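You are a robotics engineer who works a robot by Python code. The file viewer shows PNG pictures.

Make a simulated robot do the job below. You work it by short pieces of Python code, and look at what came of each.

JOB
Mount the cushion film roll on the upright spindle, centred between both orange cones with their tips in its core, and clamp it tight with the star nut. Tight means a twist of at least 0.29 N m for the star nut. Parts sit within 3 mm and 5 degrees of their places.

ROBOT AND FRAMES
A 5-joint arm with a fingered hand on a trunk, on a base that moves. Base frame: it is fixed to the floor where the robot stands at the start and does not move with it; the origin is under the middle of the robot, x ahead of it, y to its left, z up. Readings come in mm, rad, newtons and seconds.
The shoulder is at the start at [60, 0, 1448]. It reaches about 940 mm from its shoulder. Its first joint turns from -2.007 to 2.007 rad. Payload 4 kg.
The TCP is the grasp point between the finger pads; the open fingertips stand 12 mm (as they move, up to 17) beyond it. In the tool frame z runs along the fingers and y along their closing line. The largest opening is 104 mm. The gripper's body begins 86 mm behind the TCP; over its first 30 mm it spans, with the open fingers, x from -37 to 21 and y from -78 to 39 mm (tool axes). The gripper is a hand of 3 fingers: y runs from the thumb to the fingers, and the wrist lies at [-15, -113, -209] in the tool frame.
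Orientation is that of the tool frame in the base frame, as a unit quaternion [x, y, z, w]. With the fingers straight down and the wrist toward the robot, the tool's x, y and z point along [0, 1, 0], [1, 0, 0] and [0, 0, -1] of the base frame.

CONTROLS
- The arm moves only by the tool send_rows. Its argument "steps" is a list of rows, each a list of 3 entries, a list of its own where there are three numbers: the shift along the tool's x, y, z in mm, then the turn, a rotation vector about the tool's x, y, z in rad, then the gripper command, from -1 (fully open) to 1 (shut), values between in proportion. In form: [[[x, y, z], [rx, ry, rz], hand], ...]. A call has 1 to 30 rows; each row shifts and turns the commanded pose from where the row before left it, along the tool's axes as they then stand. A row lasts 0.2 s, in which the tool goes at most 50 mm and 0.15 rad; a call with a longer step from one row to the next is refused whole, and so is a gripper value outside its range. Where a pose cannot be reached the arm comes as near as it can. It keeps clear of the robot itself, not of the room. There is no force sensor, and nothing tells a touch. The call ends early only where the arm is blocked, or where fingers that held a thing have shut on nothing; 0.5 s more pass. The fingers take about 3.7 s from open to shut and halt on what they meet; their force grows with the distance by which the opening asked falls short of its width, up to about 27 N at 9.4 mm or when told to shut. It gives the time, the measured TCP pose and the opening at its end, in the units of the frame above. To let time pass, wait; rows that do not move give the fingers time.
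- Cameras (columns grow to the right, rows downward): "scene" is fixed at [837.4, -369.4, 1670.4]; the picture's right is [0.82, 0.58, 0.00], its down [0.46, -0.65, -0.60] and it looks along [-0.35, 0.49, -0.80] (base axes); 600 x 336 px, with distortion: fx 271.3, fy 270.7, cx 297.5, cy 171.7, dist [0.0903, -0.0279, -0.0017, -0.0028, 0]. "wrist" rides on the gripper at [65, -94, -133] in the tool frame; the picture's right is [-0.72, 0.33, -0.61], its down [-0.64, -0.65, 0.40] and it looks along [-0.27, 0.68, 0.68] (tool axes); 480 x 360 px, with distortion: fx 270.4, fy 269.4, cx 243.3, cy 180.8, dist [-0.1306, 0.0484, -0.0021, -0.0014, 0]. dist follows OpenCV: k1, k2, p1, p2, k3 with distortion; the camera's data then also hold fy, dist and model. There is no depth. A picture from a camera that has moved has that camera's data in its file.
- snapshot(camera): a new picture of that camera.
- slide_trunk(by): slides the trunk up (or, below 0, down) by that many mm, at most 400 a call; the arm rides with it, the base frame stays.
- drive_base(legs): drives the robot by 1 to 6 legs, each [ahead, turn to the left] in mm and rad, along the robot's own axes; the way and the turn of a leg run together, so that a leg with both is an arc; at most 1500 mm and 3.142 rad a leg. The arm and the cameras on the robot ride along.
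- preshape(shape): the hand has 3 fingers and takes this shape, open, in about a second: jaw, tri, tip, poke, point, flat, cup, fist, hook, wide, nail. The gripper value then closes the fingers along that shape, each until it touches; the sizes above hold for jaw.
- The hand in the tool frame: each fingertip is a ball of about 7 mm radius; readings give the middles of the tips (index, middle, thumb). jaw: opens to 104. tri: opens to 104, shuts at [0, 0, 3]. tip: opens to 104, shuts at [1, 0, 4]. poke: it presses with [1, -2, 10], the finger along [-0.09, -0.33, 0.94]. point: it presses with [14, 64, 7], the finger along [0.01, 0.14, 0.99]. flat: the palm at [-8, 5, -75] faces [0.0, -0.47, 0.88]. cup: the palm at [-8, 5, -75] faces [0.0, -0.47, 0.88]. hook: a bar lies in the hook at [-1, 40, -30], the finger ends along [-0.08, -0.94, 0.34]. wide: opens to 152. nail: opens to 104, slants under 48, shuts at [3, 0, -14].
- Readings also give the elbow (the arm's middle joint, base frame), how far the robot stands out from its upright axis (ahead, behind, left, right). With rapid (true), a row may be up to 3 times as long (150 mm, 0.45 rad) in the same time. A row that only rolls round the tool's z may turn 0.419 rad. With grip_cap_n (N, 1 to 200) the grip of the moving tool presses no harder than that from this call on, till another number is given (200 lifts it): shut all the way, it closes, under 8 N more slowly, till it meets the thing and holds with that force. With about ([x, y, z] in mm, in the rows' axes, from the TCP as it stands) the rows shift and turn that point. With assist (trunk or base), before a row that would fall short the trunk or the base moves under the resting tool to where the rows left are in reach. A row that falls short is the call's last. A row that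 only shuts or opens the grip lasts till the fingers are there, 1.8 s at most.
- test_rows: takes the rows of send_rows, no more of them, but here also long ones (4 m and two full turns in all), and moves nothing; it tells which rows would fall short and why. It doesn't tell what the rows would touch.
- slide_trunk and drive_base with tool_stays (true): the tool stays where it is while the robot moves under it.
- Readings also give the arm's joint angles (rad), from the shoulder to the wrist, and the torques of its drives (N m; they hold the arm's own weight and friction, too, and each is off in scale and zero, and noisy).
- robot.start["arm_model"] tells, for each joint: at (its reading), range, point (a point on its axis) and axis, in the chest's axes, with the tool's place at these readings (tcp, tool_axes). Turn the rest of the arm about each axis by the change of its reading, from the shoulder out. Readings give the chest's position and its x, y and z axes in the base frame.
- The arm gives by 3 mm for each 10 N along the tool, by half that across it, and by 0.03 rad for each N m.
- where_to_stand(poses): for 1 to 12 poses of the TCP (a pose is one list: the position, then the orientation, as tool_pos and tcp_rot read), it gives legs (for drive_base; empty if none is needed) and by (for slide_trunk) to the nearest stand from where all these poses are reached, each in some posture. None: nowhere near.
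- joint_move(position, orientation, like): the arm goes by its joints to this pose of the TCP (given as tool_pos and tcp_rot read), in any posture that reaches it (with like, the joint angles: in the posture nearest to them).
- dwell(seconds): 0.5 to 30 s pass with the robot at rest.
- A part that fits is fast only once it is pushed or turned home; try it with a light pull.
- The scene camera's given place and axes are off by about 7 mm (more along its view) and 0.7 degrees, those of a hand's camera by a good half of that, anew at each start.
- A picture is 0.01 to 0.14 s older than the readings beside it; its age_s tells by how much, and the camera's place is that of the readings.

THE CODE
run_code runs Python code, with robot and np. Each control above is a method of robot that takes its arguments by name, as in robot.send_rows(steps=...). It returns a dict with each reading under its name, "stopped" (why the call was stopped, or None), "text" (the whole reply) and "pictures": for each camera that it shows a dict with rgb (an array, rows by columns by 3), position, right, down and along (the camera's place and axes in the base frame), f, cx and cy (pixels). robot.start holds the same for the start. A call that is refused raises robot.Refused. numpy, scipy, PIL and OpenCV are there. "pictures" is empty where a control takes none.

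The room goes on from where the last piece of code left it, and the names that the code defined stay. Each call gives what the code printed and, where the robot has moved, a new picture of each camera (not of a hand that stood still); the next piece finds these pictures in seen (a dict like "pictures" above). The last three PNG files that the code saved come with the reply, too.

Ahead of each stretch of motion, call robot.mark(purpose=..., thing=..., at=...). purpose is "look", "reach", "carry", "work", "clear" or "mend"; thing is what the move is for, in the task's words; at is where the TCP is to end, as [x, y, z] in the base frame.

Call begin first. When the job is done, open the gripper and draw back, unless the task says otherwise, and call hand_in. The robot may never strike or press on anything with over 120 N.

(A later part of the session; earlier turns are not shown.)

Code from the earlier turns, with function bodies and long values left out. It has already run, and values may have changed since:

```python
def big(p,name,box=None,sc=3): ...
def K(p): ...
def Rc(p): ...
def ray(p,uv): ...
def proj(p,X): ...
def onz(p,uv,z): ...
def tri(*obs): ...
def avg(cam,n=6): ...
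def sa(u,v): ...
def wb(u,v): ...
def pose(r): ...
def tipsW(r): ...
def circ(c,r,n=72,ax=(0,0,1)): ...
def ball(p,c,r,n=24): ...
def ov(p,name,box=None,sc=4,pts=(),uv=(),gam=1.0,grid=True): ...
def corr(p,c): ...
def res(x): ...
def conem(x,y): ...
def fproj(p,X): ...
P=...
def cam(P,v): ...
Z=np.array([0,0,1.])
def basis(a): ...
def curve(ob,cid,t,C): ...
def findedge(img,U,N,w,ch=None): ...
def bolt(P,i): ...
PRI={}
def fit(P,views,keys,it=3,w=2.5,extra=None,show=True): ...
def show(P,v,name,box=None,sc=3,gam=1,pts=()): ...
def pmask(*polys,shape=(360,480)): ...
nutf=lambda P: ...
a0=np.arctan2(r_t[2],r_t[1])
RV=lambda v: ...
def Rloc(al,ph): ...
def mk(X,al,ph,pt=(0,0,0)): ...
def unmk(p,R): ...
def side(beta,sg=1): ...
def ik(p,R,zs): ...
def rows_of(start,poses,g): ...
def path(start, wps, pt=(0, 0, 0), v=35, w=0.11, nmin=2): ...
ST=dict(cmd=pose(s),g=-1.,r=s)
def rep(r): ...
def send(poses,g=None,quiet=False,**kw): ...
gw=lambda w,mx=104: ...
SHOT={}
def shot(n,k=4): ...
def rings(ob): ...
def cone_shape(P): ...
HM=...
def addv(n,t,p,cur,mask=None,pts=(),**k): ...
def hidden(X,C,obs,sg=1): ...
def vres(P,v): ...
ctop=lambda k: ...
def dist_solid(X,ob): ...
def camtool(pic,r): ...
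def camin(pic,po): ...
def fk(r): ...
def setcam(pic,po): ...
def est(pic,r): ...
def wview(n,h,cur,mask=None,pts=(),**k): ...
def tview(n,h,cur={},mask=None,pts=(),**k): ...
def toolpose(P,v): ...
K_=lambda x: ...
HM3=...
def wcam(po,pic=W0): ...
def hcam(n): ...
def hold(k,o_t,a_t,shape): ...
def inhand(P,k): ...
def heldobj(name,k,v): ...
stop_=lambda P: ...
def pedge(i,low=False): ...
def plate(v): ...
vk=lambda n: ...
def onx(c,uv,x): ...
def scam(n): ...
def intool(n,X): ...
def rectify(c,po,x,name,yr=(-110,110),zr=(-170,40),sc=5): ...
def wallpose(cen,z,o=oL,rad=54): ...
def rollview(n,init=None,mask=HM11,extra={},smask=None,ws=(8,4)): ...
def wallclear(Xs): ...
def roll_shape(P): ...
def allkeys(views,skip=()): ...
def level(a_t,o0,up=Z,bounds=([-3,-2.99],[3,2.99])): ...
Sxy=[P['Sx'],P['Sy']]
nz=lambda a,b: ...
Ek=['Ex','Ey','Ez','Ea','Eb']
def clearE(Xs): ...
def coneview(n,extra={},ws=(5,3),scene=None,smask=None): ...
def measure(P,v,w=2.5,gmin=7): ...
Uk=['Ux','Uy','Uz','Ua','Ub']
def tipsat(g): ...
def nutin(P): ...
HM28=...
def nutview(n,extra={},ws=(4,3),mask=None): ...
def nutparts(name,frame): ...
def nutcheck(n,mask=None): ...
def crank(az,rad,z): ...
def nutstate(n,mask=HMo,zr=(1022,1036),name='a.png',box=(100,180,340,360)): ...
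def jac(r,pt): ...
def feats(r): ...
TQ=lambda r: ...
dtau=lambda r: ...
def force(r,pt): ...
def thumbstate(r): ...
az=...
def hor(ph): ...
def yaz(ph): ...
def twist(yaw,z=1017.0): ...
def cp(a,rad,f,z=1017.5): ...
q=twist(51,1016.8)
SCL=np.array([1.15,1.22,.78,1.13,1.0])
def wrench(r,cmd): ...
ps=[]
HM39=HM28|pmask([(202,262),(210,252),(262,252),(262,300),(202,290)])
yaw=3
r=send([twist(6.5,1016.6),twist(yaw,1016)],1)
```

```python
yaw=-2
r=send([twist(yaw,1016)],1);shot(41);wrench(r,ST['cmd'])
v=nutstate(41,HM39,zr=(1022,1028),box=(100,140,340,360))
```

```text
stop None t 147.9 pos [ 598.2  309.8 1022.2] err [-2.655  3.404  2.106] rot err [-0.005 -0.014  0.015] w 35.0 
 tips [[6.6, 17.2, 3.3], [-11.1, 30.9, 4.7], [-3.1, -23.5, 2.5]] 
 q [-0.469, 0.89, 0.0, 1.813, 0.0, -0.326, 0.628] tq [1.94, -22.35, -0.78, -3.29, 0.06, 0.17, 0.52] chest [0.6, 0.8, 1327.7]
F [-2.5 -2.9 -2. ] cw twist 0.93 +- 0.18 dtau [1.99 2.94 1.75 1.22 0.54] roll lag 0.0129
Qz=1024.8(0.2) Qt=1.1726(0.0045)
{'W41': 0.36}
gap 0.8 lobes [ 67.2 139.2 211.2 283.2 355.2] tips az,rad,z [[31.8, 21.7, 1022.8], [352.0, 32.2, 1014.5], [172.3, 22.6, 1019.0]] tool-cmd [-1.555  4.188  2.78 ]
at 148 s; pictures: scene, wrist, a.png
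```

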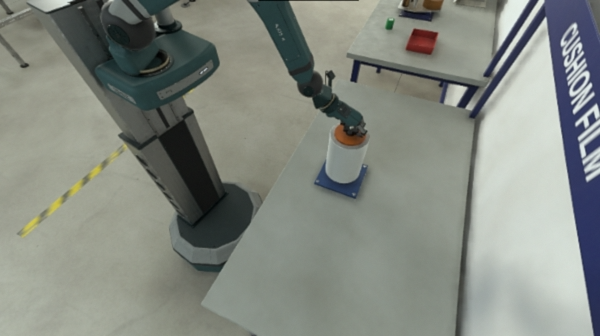

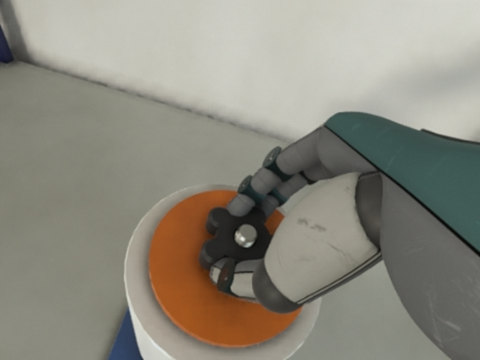

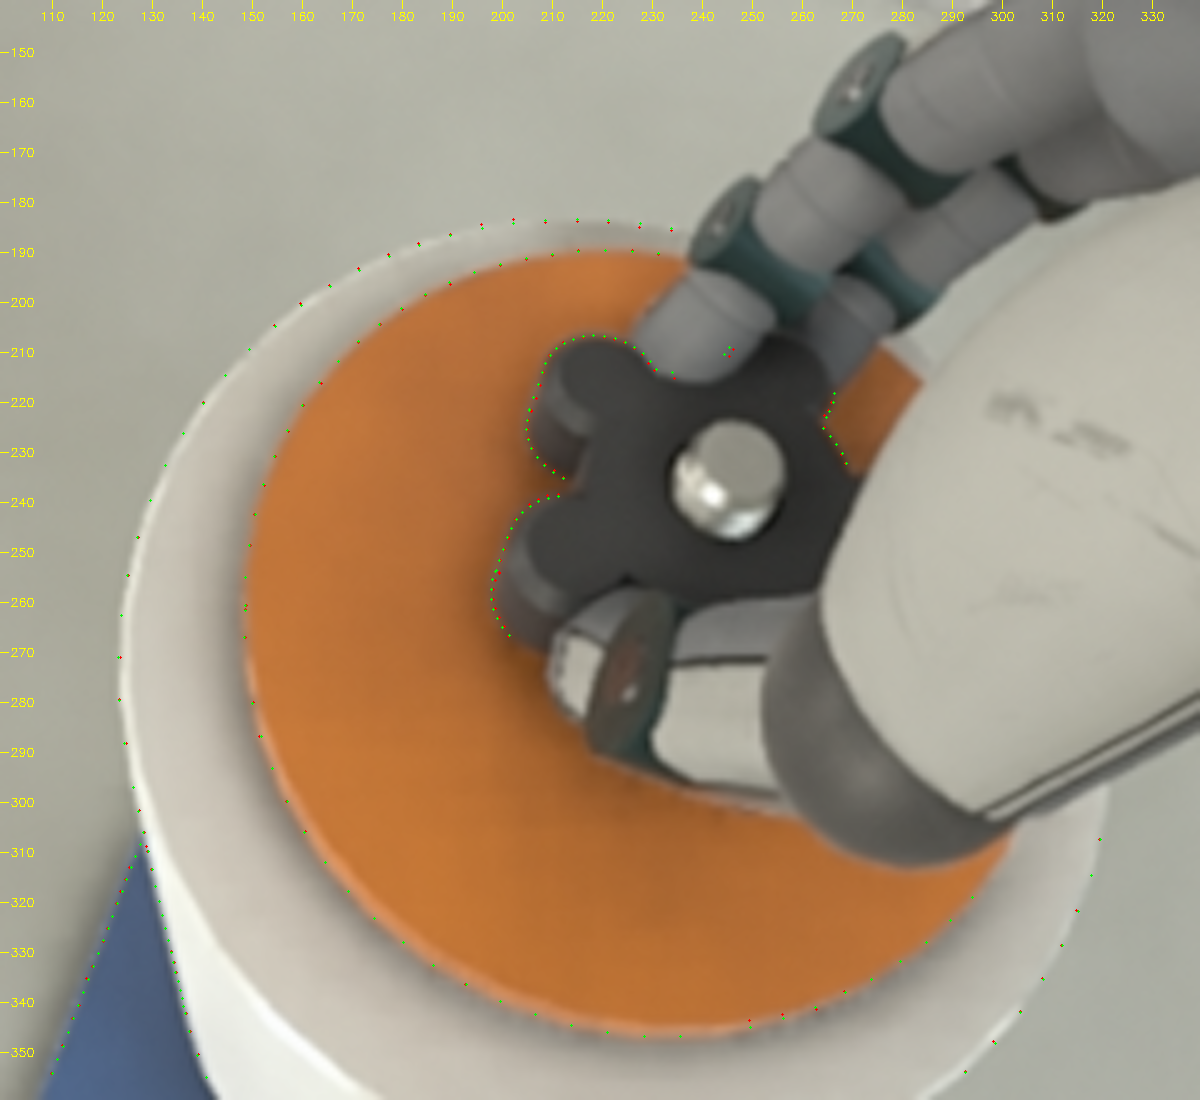

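```python
oP=(a0+np.radians(15),0.);ptP=np.array([14,63,0.]);CEN=np.array(Sxy)+[1.3,-.5]
def pp(az,rad,z): return [CEN[0]+rad*np.cos(np.radians(az)),CEN[1]+rad*np.sin(np.radians(az)),z,*oP]
def pcr(az,rad,z=1018): return mk(pp(az,rad,z)[:3],*oP,ptP)
robot.mark(purpose='reach',thing='star nut',at=pcr(31,27)[0].tolist())
r=send([ST['cmd']],gw(68));shot(42);v=nutstate(42,HM3,zr=(1022,1028),name='b.png',box=(100,140,340,360))
p,R=ST['cmd'];X=p+R@ptP;o_=unmk(p,R)[:2]
ps=path(ST['cmd'],[[*(X+[0,0,26]),*o_],pp(31,30,1050)],ptP,v=20,w=.13)
tp=np.array(r['fingertips']);print(np.array([np.r_[np.linalg.norm((tp@R.T+p)[:,:2]-Sxy,axis=1),(tp@R.T+p)[:,2]] for p,R in ps]).round())
r=send(ps,np.linspace(gw(70),-1,len(ps)))
r=robot.preshape(shape='point');ST['r']=r;rep(r);shot(43)
c=hcam(43);ov(c,'a.png',None,3,[ball(c,t,7) for t in tipsW(r)],gam=.8);c=scam(43);ov(c,'c.png',(305,75,395,150),12,[ball(c,t,7) for t in tipsW(r)],gam=.7)
```

```text
stop None t 149.4 pos [ 599.6  306.4 1022.9] err [-1.255  0.004  2.806] rot err [ 0.001 -0.005 -0.   ] w 70.3 
 tips [[5.8, 41.4, 4.6], [-11.2, 41.8, 3.7], [0.2, -42.3, 3.0]] 
 q [-0.463, 0.892, 0.0, 1.815, 0.0, -0.326, 0.642] tq [-0.34, -24.62, -0.74, -5.15, 0.05, -1.06, 0.02] chest [0.2, 0.9, 1327.8]
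Qz=1025.5(0.2) Qt=1.1547(0.0036)
{'W42': 0.41}
gap 1.5 lobes [ 66.2 138.2 210.2 282.2 354.2] tips az,rad,z [[8.1, 43.5, 1020.8], [347.2, 44.0, 1014.6], [175.3, 41.0, 1019.5]] tool-cmd [-1.232  0.23   2.297]
[[  45.   45.   40. 1025. 1019. 1024.]
 [  45.   45.   40. 1039. 1033. 1039.]
 [  40.   42.   44. 1045. 1040. 1046.]
 [  33.   38.   51. 1046. 1043. 1050.]
 [  27.   34.   57. 1047. 1045. 1056.]
 [  22.   31.   63. 1049. 1047. 1061.]
 [  16.   29.   68. 1050. 1050. 1067.]
 [  13.   27.   71. 1051. 1051. 1072.]
 [  11.   26.   73. 1051. 1052. 1074.]]
stop None t 151.4 pos [ 574.6  281.2 1067.8] err [-2.811  0.185  1.494] rot err [ 0.002 -0.006  0.005] w 97.9 
 tips [[6.7, 57.8, 3.3], [-10.4, 59.0, 4.0], [0.0, -58.8, 1.9]] 
 q [-0.473, 0.789, 0.0, 1.63, 0.0, 0.332, -0.002] tq [-0.35, -25.82, -0.81, -6.44, 0.07, -0.51, 0.06] chest [0.3, 0.9, 1327.8]
stop None t 153.3 pos [ 574.7  281.2 1067.9] err [-2.711  0.185  1.594] rot err [ 0.004 -0.007  0.002] w 0.0 
 tips [[14.3, 62.3, 0.5], [-10.2, -7.7, -52.3], [17.5, 34.8, -28.3]] 
 q [-0.473, 0.789, 0.0, 1.63, 0.0, 0.33, 0.0] tq [-0.09, -25.24, -0.44, -5.92, 0.03, -0.47, 0.07] chest [0.3, 0.8, 1327.8]
at 153 s; pictures: scene, wrist, b.png, a.png, c.png
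```

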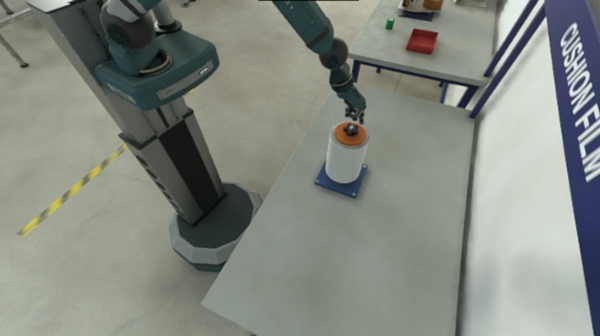

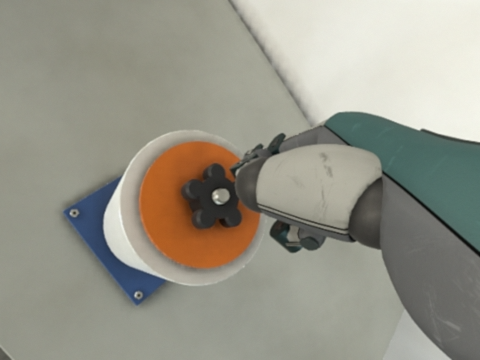

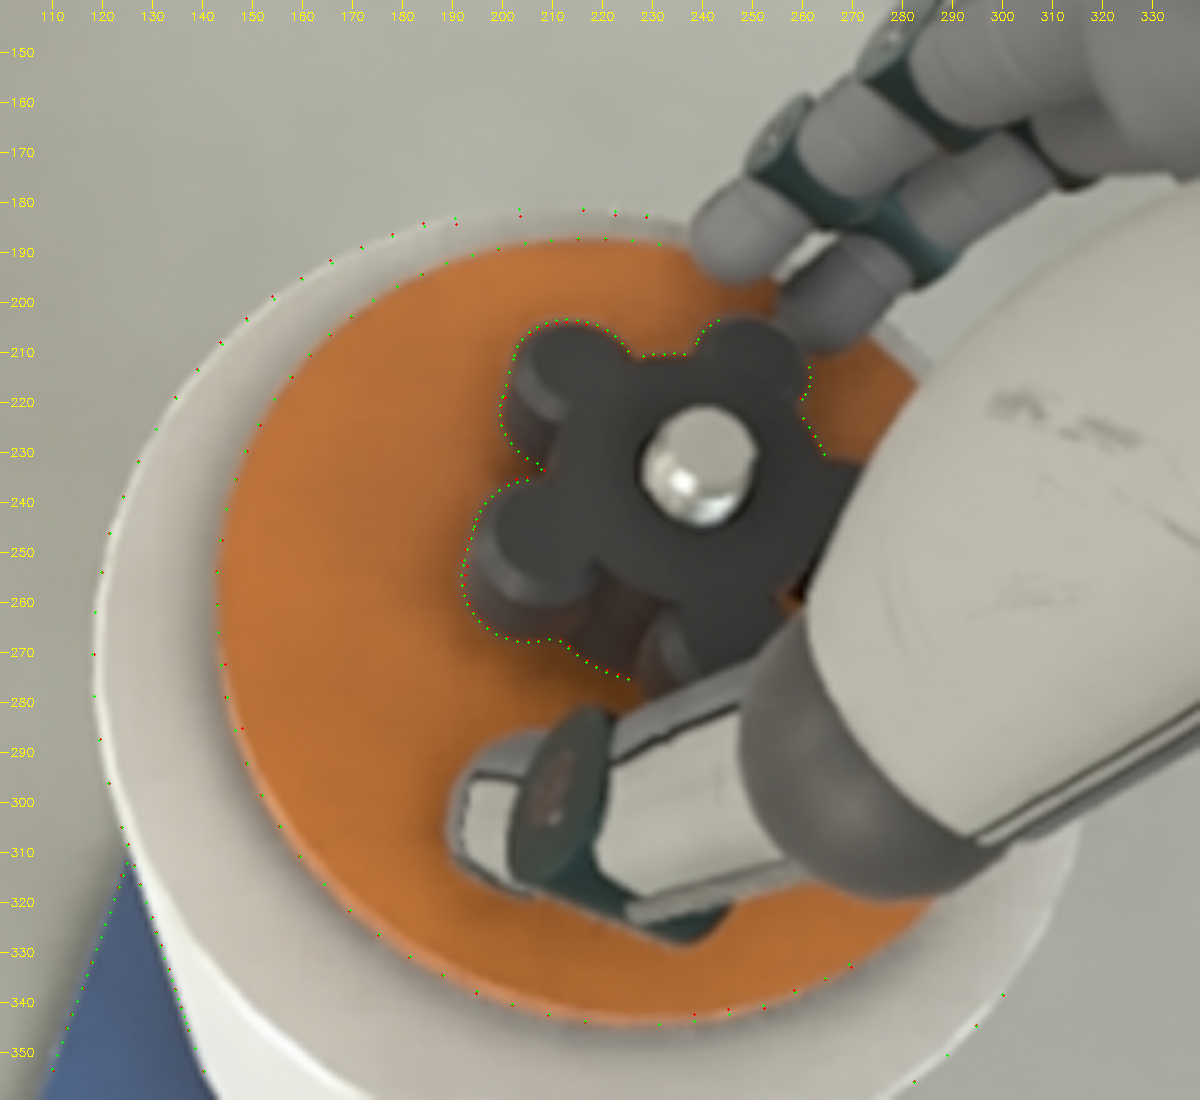

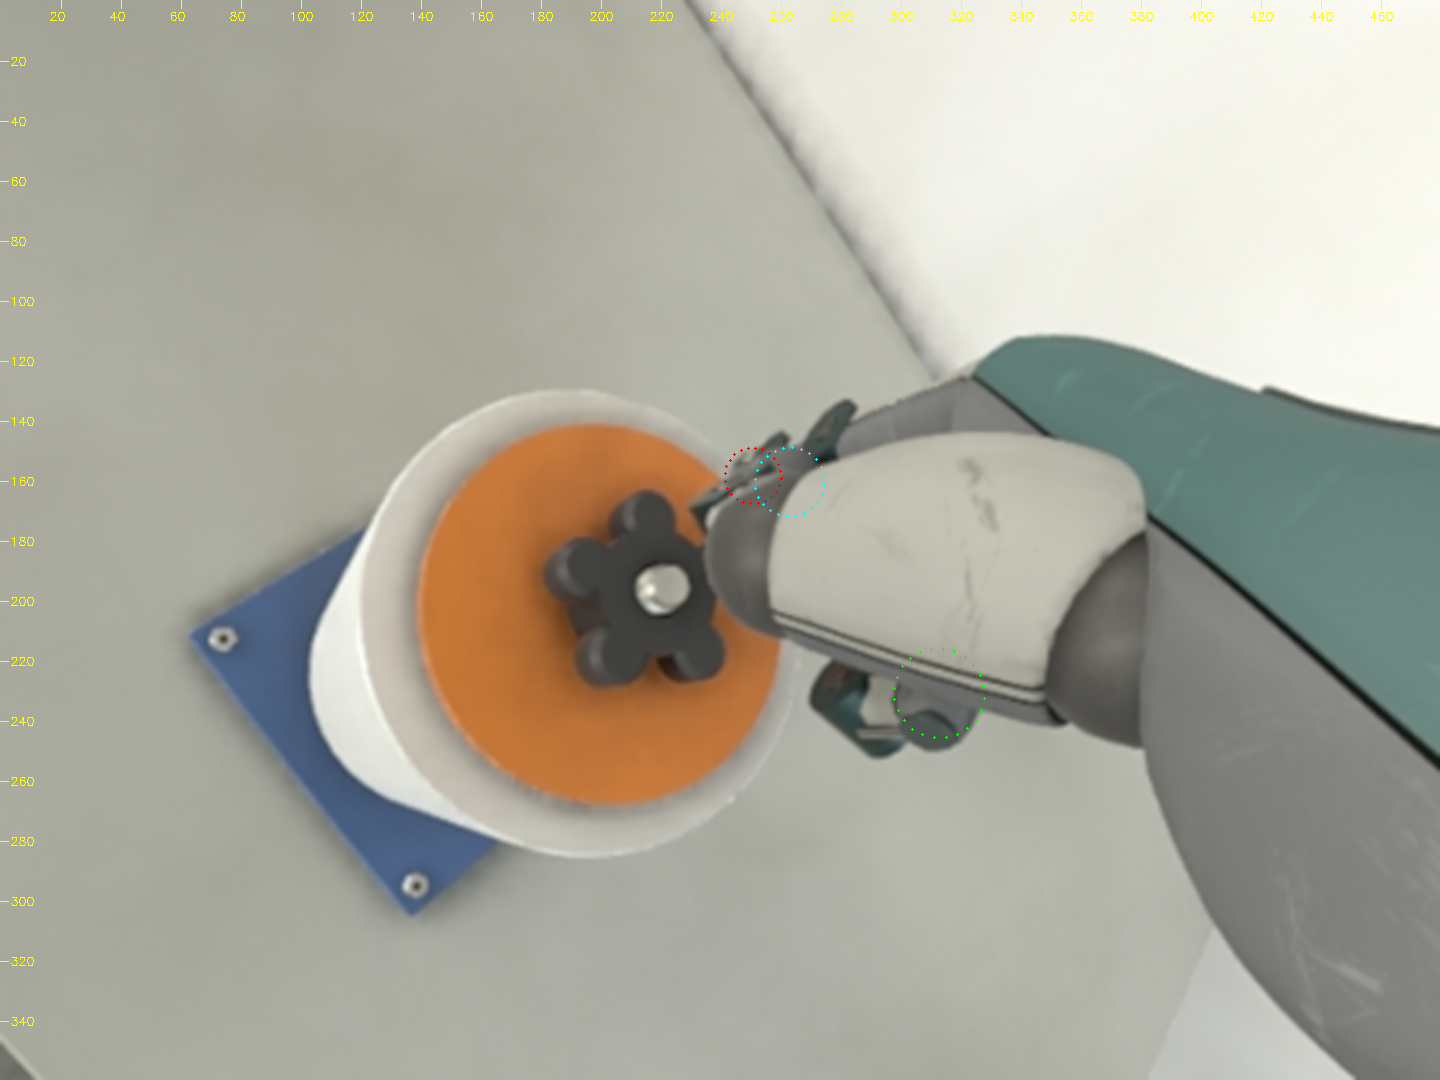

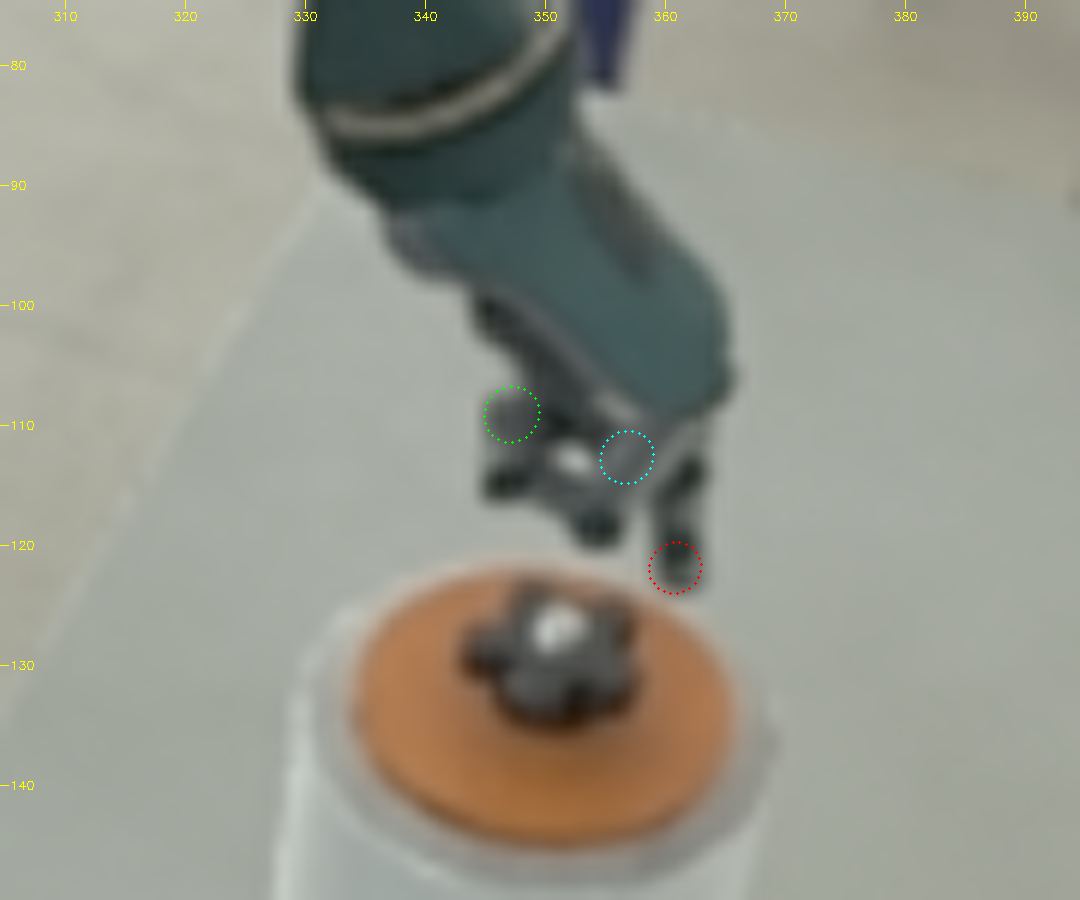

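```python
CEN=np.array(Sxy)+[2.3,-.4];ptP=np.array([14.3,62.3,.5]);ST['g']=-1.
def force(r,pt):
    J=jac(r,pt)[0]*SCL[:,None];d=dtau(r);sg=np.array([.6,.7,.5,.12,.05]);F=np.linalg.lstsq(J/sg[:,None],d/sg,rcond=None)[0];return F,d,J@F
def fingerstate(r):
    th=np.array(r['fingertips'][0]);p,R=pose(r);e=p+R@th-[*Sxy,0];F,d,fit_=force(r,th);T_=-(e[0]*F[1]-e[1]*F[0])/1000
    print('cmd az %.0f tip az %.1f rad %.1f z %.1f'%(az%360,np.degrees(np.arctan2(e[1],e[0]))%360,np.hypot(*e[:2]),e[2]),'defl',(th-ptP).round(1),'F',F.round(1),'T %.3f'%T_,'dtau',d.round(2),fit_.round(2),'err',(p-ST['cmd'][0]).round(1))
    return T_,np.linalg.norm(th-ptP)
robot.mark(purpose='work',thing='star nut',at=pcr(-60,26)[0].tolist())
az=8
r=send([pcr(30,28,1042),pcr(30,27,1030),pcr(30,26.5,1020),pcr(29,25.5,1016),pcr(19,25,1016),pcr(az,25,1016)],-1);fingerstate(r)
shot(44,2)
HMp=pmask([(226,170),(250,140),(285,128),(335,108),(480,138),(480,360),(430,360),(380,255),(325,255),(285,258),(263,238),(260,216),(238,210),(230,190)])
v=nutstate(44,HMp,zr=(1022,1028),box=(120,80,340,280))
```

```text
stop None t 155.0 pos [ 575.8  270.1 1034.2] err [-1.836  0.057  1.593] rot err [ 0.001 -0.002  0.005] w 95.8 
 tips [[14.2, 66.8, -3.6], [-9.7, -7.1, -57.1], [17.5, 30.6, -26.6]] 
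 q [-0.457, 0.848, 0.0, 1.635, 0.0, 0.269, -0.003] tq [1.46, -26.24, -0.52, -5.22, 0.06, -0.23, -0.02] chest [0.4, 1.1, 1327.7]
cmd az 8 tip az 10.8 rad 30.5 z 1020.5 defl [-0.1  4.5 -4.1] F [-1.3 -3.1  1.6] T 0.085 dtau [ 1.51 -0.36  0.61  0.48  0.01] [ 1.55 -0.33  0.53  0.48 -0.01] err [-1.8  0.1  1.6]
Qz=1025.1(0.2) Qt=1.1582(0.0034)
{'W44': 0.35}
gap 1.1 lobes [ 66.4 138.4 210.4 282.4 354.4] tips az,rad,z [[13.4, 30.8, 1020.5], [254.4, 41.4, 1091.2], [310.5, 3.7, 1052.0]] tool-cmd [-1.702  1.38   1.5  ]
at 155 s; pictures: scene, wrist, a.png
```

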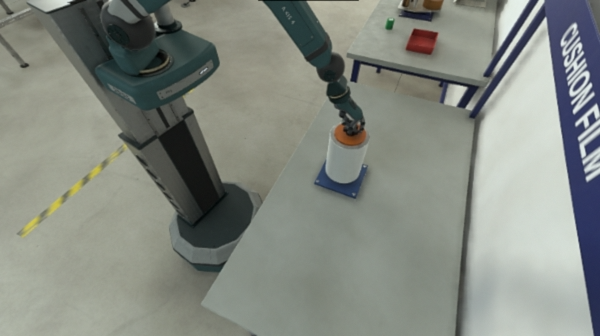

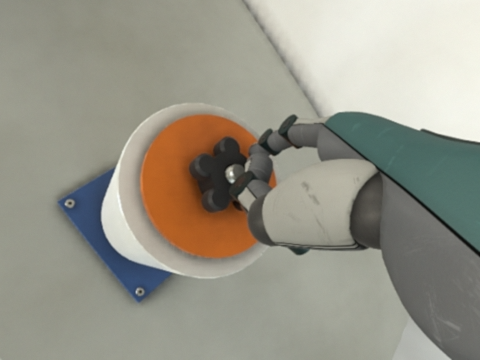

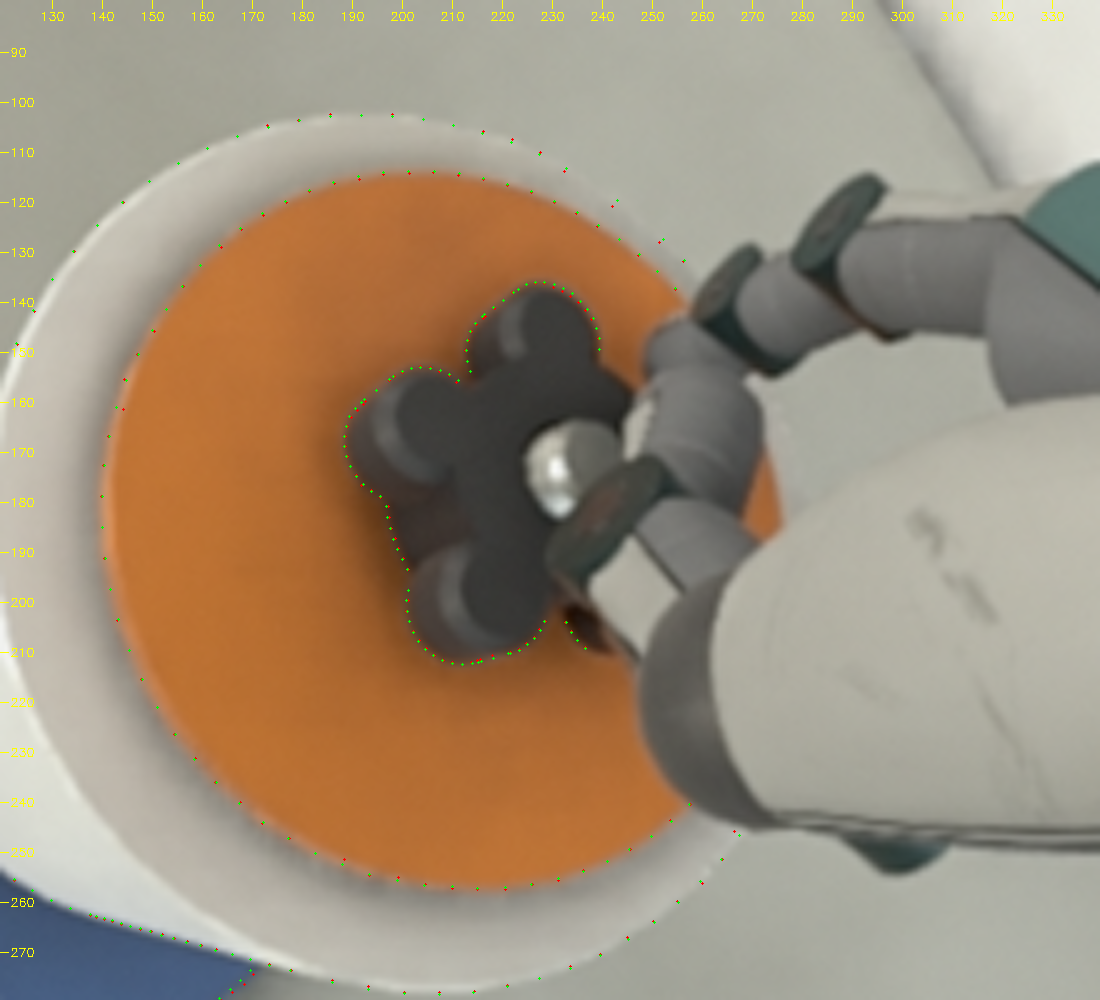

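```python
def ballat(L,nz_,d=14.8,z=1016.5):
    b=20.1*np.array([np.cos(np.radians(L)),np.sin(np.radians(L))])+d*np.array([np.cos(np.radians(nz_)),np.sin(np.radians(nz_))])
    return mk([*(CEN+b),z],*oP,ptP)
CEN=np.array(Sxy)+[1.9,-.7]
r=send([pcr(25,36,1017),pcr(45,41,1017),pcr(66,41,1017),pcr(86,38,1017),ballat(66.4,128,17),ballat(66.4,128)],-1,quiet=True);az=66.4;fingerstate(r)
for D in (8,16,24):
    az=66.4-D;r=send([ballat(az,128-.53*D)],-1,quiet=True);T_,df=fingerstate(r)
    if T_>.45 or df>8 or r['stopped']:break
shot(45,1)
HMp=pmask([(225,185),(243,165),(245,140),(290,110),(335,108),(480,138),(480,360),(430,360),(380,258),(270,255),(245,235),(243,212),(230,200)])
v=nutstate(45,HMp,zr=(1022,1028),box=(120,80,340,280))
```

```text
cmd az 66 tip az 90.8 rad 29.1 z 1019.7 defl [-0.3 -0.4 -0.5] F [ 0.3 -1.6 -0. ] T 0.009 dtau [ 1.13  0.28 -0.02  0.15 -0.  ] [1.09 0.21 0.2  0.14 0.01] err [-1.1 -0.1  2.4]
cmd az 58 tip az 86.2 rad 30.4 z 1018.5 defl [ 1.1 -0.2 -0.3] F [ 1.2 -1.8  0.2] T 0.040 dtau [ 1.41 -0.42  0.31 -0.08  0.1 ] [ 1.57 -0.26 -0.14 -0.09  0.04] err [-1.3  0.4  1.6]
cmd az 50 tip az 77.3 rad 31.6 z 1017.8 defl [-0.4  1.1 -0.5] F [ 2.8 -4.1 -2. ] T 0.113 dtau [3.55 1.44 0.11 0.17 0.09] [3.61 1.36 0.38 0.14 0.06] err [-1.3  2.4  0.9]
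cmd az 42 tip az 75.0 rad 31.9 z 1017.8 defl [ 1.1  2.8 -1.4] F [ 2.8 -5.7  0.3] T 0.133 dtau [ 4.72  0.01 -0.31  0.07  0.09] [ 4.67 -0.11  0.04  0.05  0.1 ] err [-3.6  1.4  0.7]
Qz=1025.3(0.3) Qt=1.1560(0.0094)
{'W45': 0.33}
gap 1.3 lobes [ 66.2 138.2 210.2 282.2 354.2] tips az,rad,z [[75.4, 33.5, 1017.6], [210.8, 32.0, 1090.6], [126.9, 26.5, 1051.3]] tool-cmd [-3.39   2.911  0.46 ]
at 159 s; pictures: scene, wrist, a.png
```

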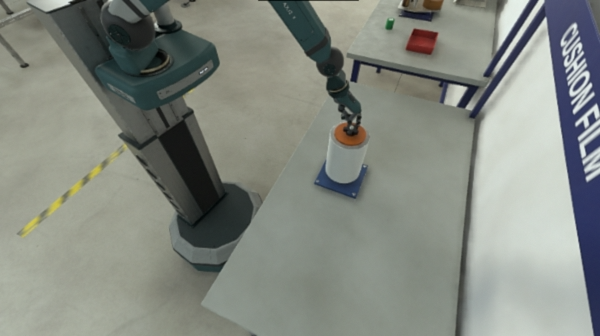

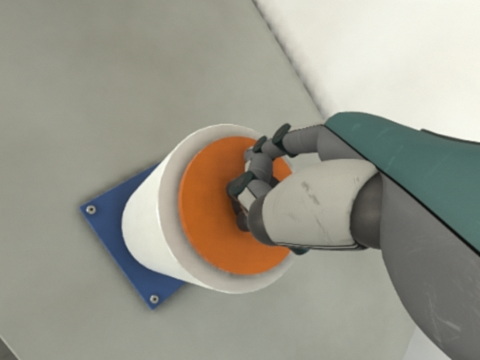

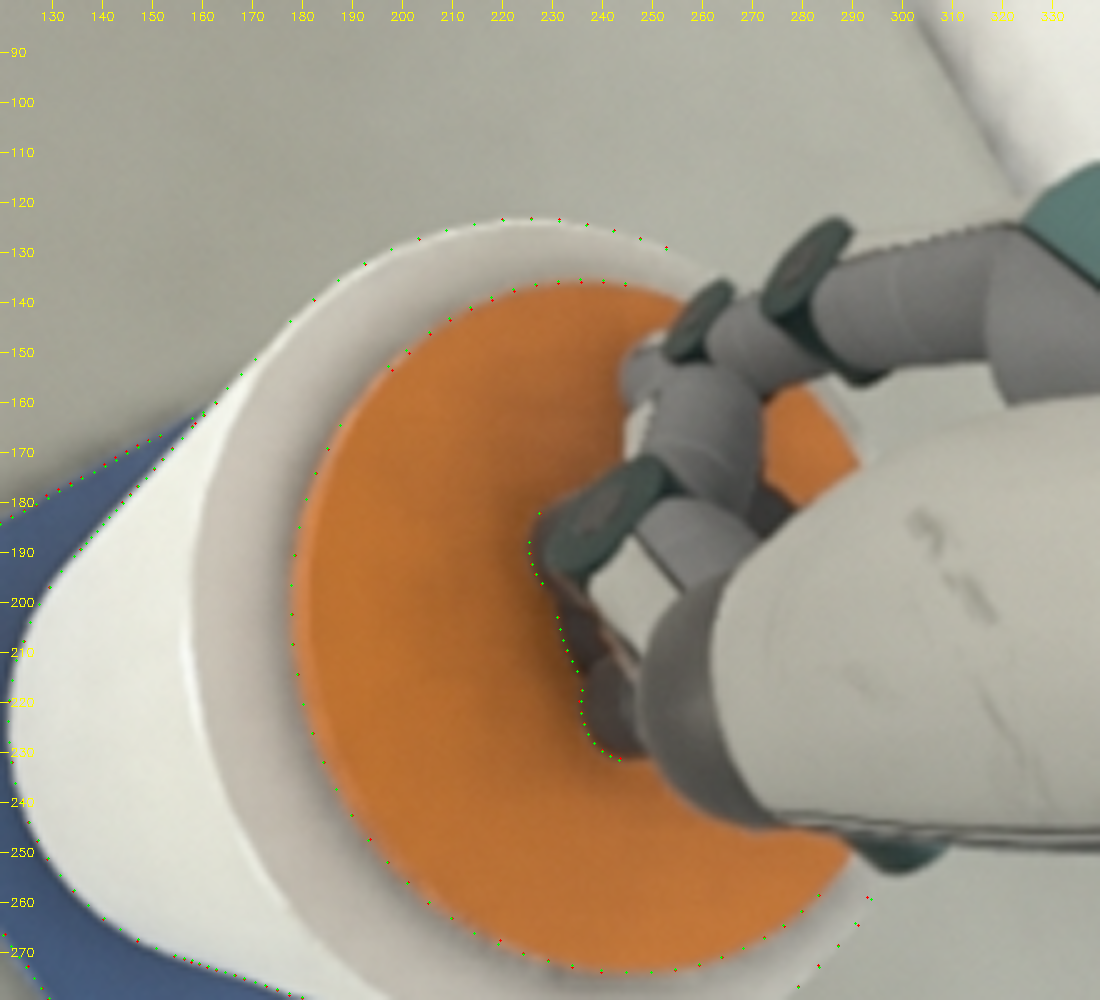

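```python
CEN=np.array(Sxy)+[1.7,-1.0]
az=246
r=send([pcr(82,37,1017),pcr(105,43,1017),pcr(145,45,1017),pcr(185,45,1017),pcr(220,44,1017),pcr(242,39,1016.5),pcr(246,31,1016),pcr(246,24.5,1016)],-1,quiet=True);fingerstate(r)
p,R=ST['cmd'];B0=p+R@ptP;xh=R[:,0];yh=np.cross(xh,Z);print(xh,yh)
for push in (3,6,9,12):
    r=send([mk(B0+push*xh+min(push,4)*yh,*oP,ptP)],-1,quiet=True);T_,df=fingerstate(r)
    if T_>.45 or df>9 or r['stopped']:break
shot(46,1)
v=nutstate(46,HMp,zr=(1022,1028),box=(120,60,340,260))
```

```text
cmd az 246 tip az 248.5 rad 26.7 z 1016.3 defl [-0.4  0.6 -0.8] F [ 1.8  2.  -1.7] T -0.026 dtau [-0.95  0.33 -1.   -0.39  0.14] [-0.63  0.28 -0.6  -0.48  0.03] err [-2.5 -1.4 -0.7]
[-0.427  0.904  0.   ] [ 0.904  0.427 -0.   ]
cmd az 246 tip az 241.1 rad 26.3 z 1018.1 defl [-1.  -3.5  0.7] F [ 3.   3.1 -0.8] T -0.030 dtau [-0.97 -0.97 -1.33 -1.03  0.11] [-0.92 -0.93 -1.46 -1.04  0.08] err [-3.  -1.4  1.8]
cmd az 246 tip az 245.1 rad 25.4 z 1018.6 defl [-2.  -2.5  0.5] F [ 4.5  6.6 -1.7] T -0.033 dtau [-2.65 -1.47 -2.15 -1.72  0.16] [-2.54 -1.39 -2.41 -1.73  0.11] err [-2.2 -3.7  2.3]
cmd az 246 tip az 240.2 rad 25.2 z 1016.8 defl [-1.8 -2.7  0.8] F [ 4.3  8.9 -2.6] T 0.017 dtau [-4.18 -0.93 -3.31 -1.76  0.18] [-4.   -1.1  -2.54 -1.86  0.1 ] err [-2.6 -5.1  0.7]
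cmd az 246 tip az 242.6 rad 24.3 z 1017.0 defl [-2.9 -1.6  0.5] F [ 3.7 14.4 -1.9] T 0.081 dtau [-7.6  -2.4  -3.18 -2.49  0.1 ] [-7.55 -2.31 -3.49 -2.47  0.08] err [-1.6 -6.8  1.1]
Qz=1024.8(0.2) Qt=1.1599(0.0047)
{'W46': 0.37}
gap 0.8 lobes [ 66.5 138.5 210.5 282.5 354.5] tips az,rad,z [[243.3, 24.3, 1016.3], [233.4, 78.2, 1091.1], [217.7, 42.1, 1050.8]] tool-cmd [-1.39  -6.924  0.439]
at 165 s; pictures: scene, wrist, a.png
```

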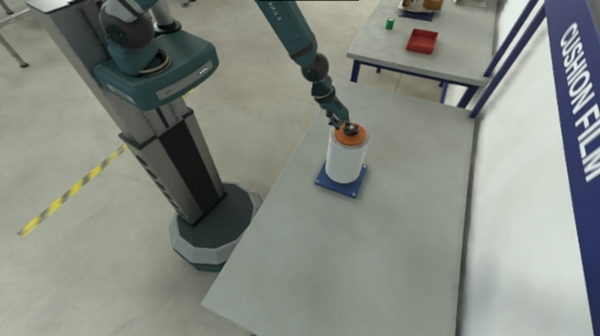

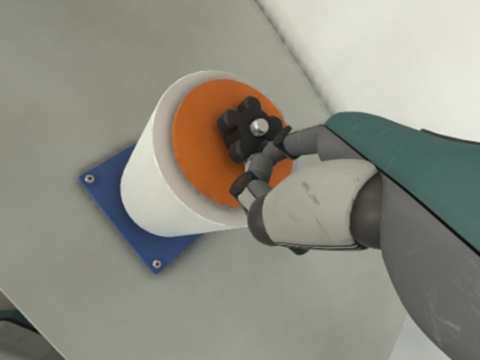

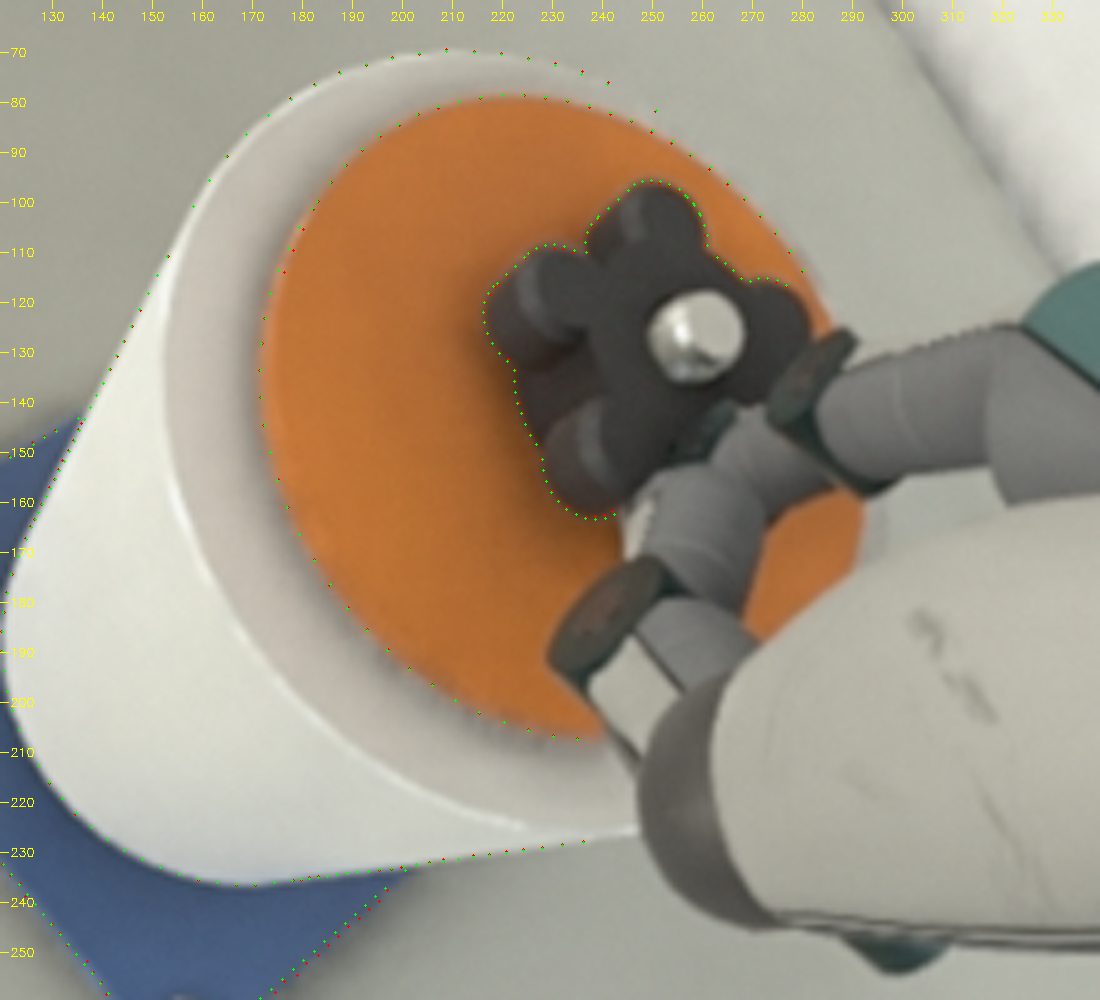

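```python
for push,yy in ((16,0.5),(20,-.5),(24,-.5),(28,-.5)):
    r=send([mk(B0+push*xh+yy*yh,*oP,ptP)],-1,quiet=True);T_,df=fingerstate(r)
    e=tipsW(r)[0][:2]-Sxy
    if T_>.45 or df>9 or r['stopped'] or np.hypot(*e)>29:break
shot(47,1)
v=nutstate(47,HMp,zr=(1022,1028),box=(120,60,340,260))
```

```text
cmd az 246 tip az 242.8 rad 23.9 z 1018.6 defl [-2.2  2.1 -1.6] F [ 0.4 18.4  2. ] T 0.193 dtau [-10.92  -4.56  -4.07  -2.6   -0.07] [-11.01  -4.6   -3.96  -2.59  -0.05] err [ -0.3 -10.6   1.6]
cmd az 246 tip az 243.8 rad 24.1 z 1017.3 defl [-2.7  3.2 -0.5] F [-1.7 23.1 -0.1] T 0.282 dtau [-14.72  -3.19  -3.59  -2.37  -0.11] [-14.56  -3.19  -3.52  -2.4   -0.16] err [  1.7 -13.8   2.1]
cmd az 246 tip az 239.4 rad 23.9 z 1019.2 defl [-1.5  1.  -1.8] F [-4.7 27.2 -0.2] T 0.427 dtau [-18.05  -2.72  -3.61  -2.11  -0.21] [-17.99  -2.82  -3.16  -2.15  -0.23] err [  3.4 -16.2   1.8]
cmd az 246 tip az 241.0 rad 24.6 z 1016.7 defl [-2.6  0.8 -0.4] F [-8.  32.4 -1.4] T 0.558 dtau [-22.34  -1.67  -2.62  -1.79  -0.3 ] [-22.22  -1.66  -2.56  -1.81  -0.34] err [  5.2 -19.2   0.6]
Qz=1024.8(0.2) Qt=1.1264(0.0050)
{'W47': 0.4}
gap 0.8 lobes [ 64.5 136.5 208.5 280.5 352.5] tips az,rad,z [[240.5, 23.8, 1016.1], [232.1, 80.4, 1090.6], [215.9, 44.6, 1050.4]] tool-cmd [  5.434 -18.527   0.013]
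at 168 s; pictures: scene, wrist, a.png
```

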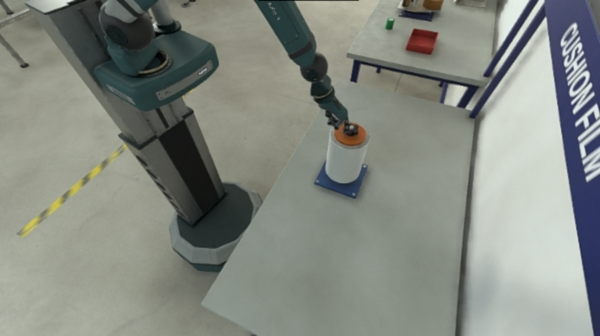

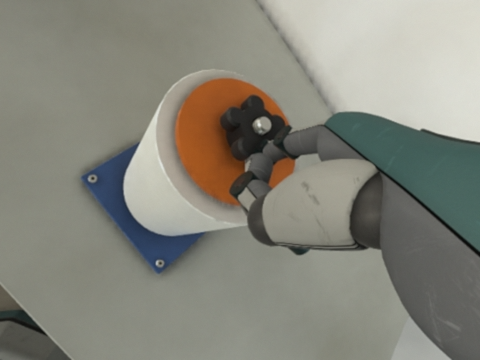

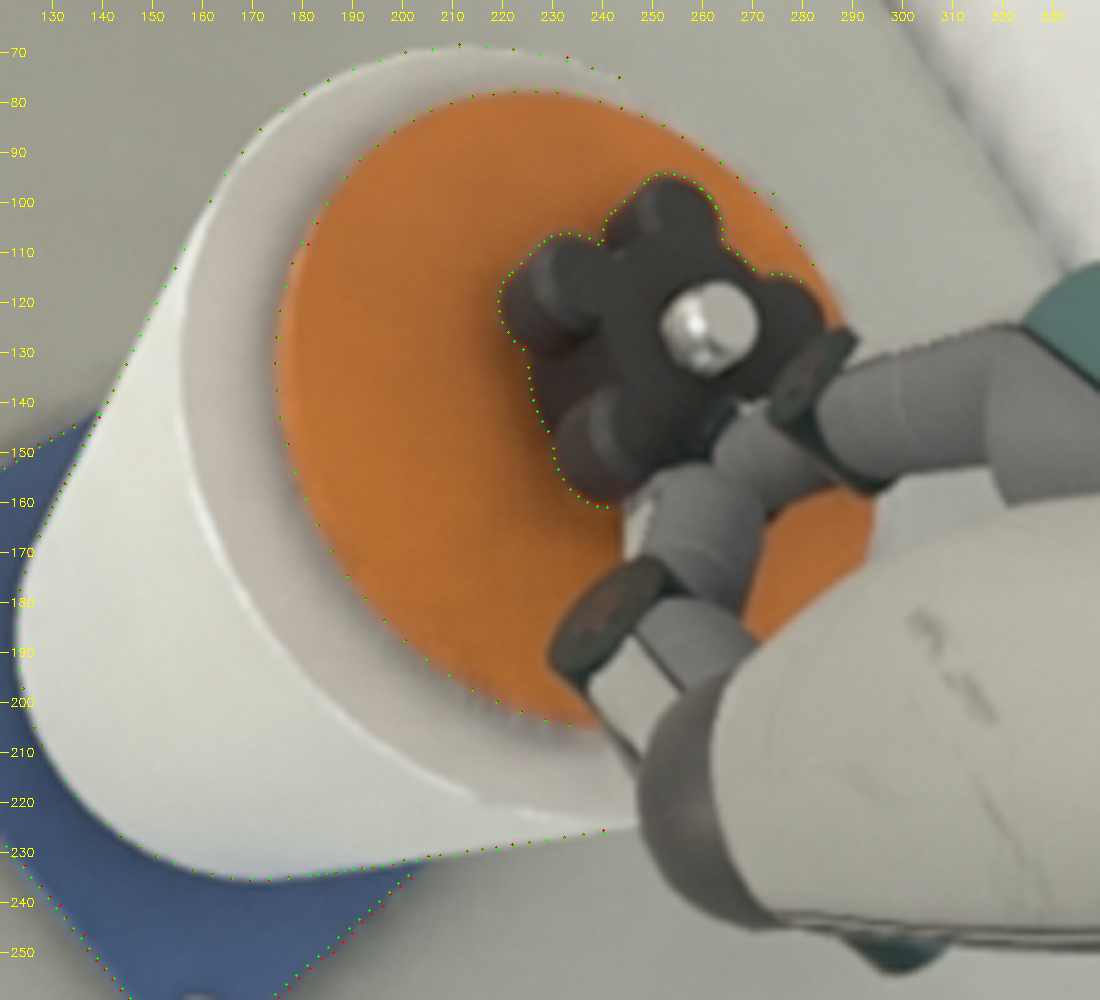

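```python
r=send([mk(B0+32*xh-0*yh,*oP,ptP)],-1,quiet=True);T_,df=fingerstate(r)
shot(48,1)
v=nutstate(48,HMp,zr=(1022,1028),box=(120,60,340,260))
```

```text
cmd az 246 tip az 236.0 rad 25.3 z 1018.1 defl [-2.1 -0.7 -1.7] F [-9.1 33.8  1.7] T 0.668 dtau [-23.42  -3.75  -3.53  -2.09  -0.31] [-23.39  -3.81  -3.25  -2.12  -0.32] err [  5.3 -22.4   0.3]
Qz=1024.8(0.2) Qt=1.0982(0.0051)
{'W48': 0.39}
gap 0.8 lobes [ 62.9 134.9 206.9 278.9 350.9] tips az,rad,z [[236.5, 23.9, 1017.8], [231.6, 80.0, 1090.5], [214.9, 44.4, 1050.4]] tool-cmd [  6.221 -21.304  -0.072]
at 169 s; pictures: scene, wrist, a.png
```

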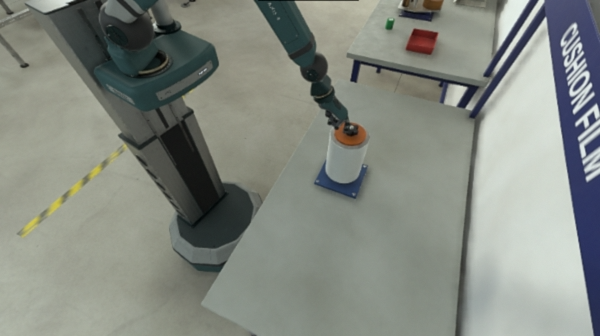

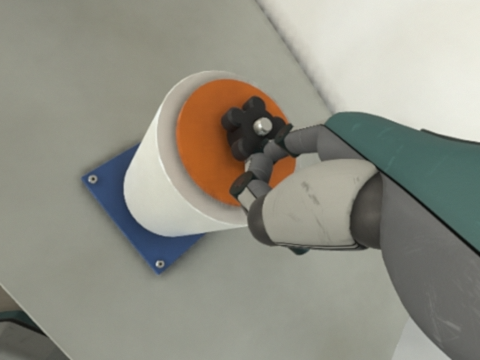

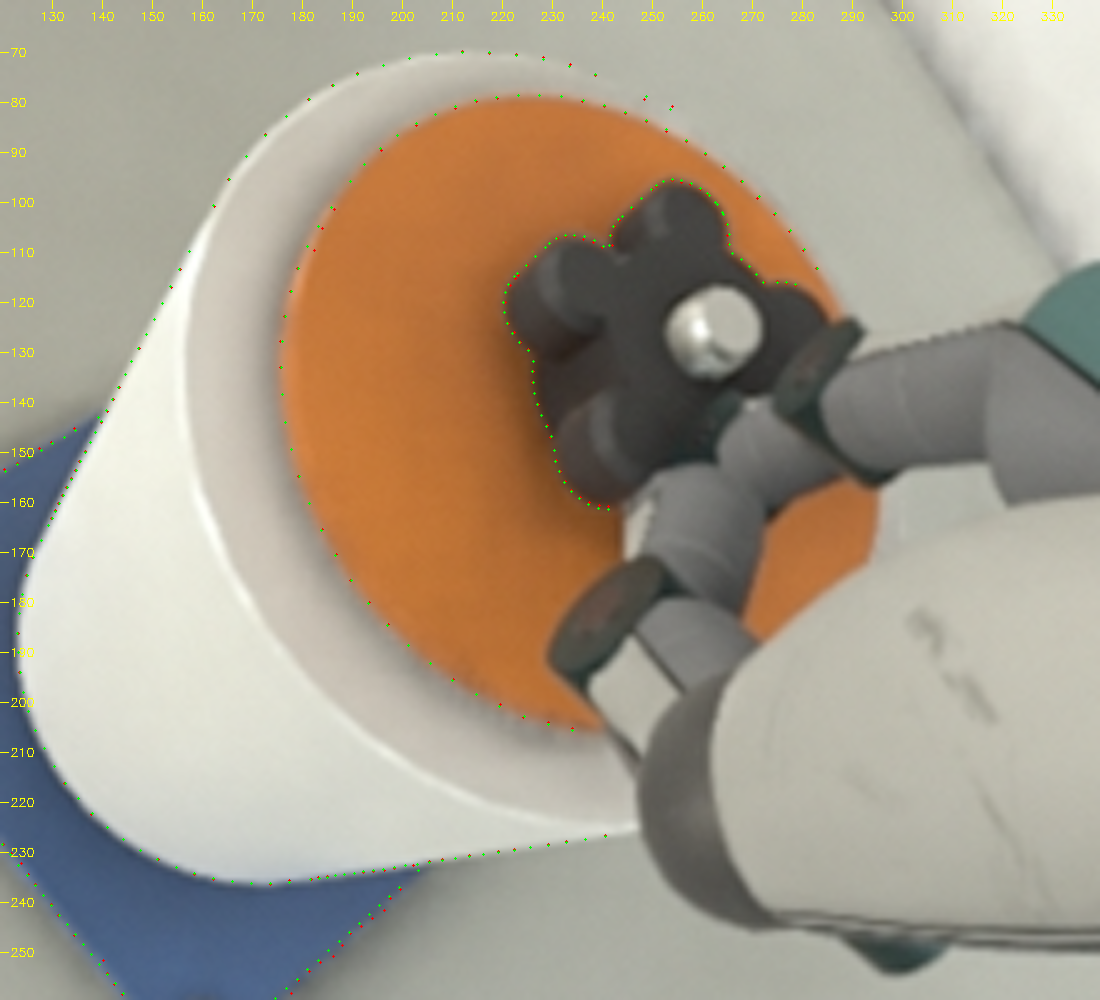

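```python
end=pp(222,125,1120)
robot.mark(purpose='clear',thing='star nut',at=mk(end[:3],*oP,ptP)[0].tolist())
ps=[mk(B0+d*xh,*oP,ptP) for d in (24,14,5)]+[pcr(243,28,1016.5),pcr(243,38,1020)]
ps+=path(ps[-1],[pp(238,60,1055),end],ptP,v=30)
r=send(ps,-1)
r=robot.preshape(shape='jaw');ST['r']=r;rep(r);shot(49)
v=nutstate(49,HM,zr=(1022,1028),box=(60,20,300,240))
vs=addv('S49','s',SHOT[49]['s'],dict(E=[('r',0,0,1)],U=[('r',0,0,1),('r',0,1,1)]));PRI.update(Ux=(P['Sx'],5),Uy=(P['Sy'],5))
fit(P,[v,vs],Ek+Uk+['Qz','Qt']+vk('W49'),it=3,w=2.5);print(Sxy)
ov(scam(49),'b.png',None,3)
```

```text
stop None t 171.4 pos [ 455.8  184.3 1137.9] err [-1.544 -0.643  1.293] rot err [ 0.    -0.007  0.004] w 0.0 
 tips [[12.9, 62.4, 0.7], [-10.2, -7.0, -58.2], [17.5, 30.6, -26.6]] 
 q [-0.4, 0.326, 0.0, 2.201, 0.0, 0.225, -0.005] tq [0.0, -15.95, -0.4, -5.92, 0.07, -0.56, -0.02] chest [-0.8, 0.5, 1328.2]
stop None t 172.3 pos [ 456.1  184.5 1137.5] err [-1.244 -0.443  0.893] rot err [ 0.001 -0.003  0.004] w 98.1 
 tips [[5.9, 59.3, 2.9], [-10.4, 54.5, 3.7], [0.7, -55.1, 2.8]] 
 q [-0.4, 0.328, 0.0, 2.199, 0.0, 0.227, -0.005] tq [0.03, -16.75, -0.73, -5.44, -0.03, -0.61, -0.08] chest [-0.7, 0.5, 1328.2]
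Qz=1024.9(0.2) Qt=1.0765(0.0077)
{'W49': 0.37}
gap 0.9 lobes [ 61.7 133.7 205.7 277.7 349.7] tips az,rad,z [[225.6, 132.5, 1118.5], [230.8, 143.7, 1118.9], [216.6, 239.7, 1147.5]] tool-cmd [-1.611 -1.018 -0.338]
Ex=598.4(0.3) Ey=306.6(0.3) Ez=788.2(0.6) Ea=-0.0066(0.0030) Eb=-0.0037(0.0020) Ux=598.2(0.3) Uy=306.2(0.2) Uz=1001.3(0.5) Ua=0.0010(0.0052) Ub=0.0003(0.0060) Qz=1024.8(0.5) Qt=1.0782(0.0079)
{'W49': 0.31, 'S49': 0.32}
[np.float64(598.2361447570783), np.float64(306.1941920338499)]
at 172 s; pictures: scene, wrist, a.png, b.png
```

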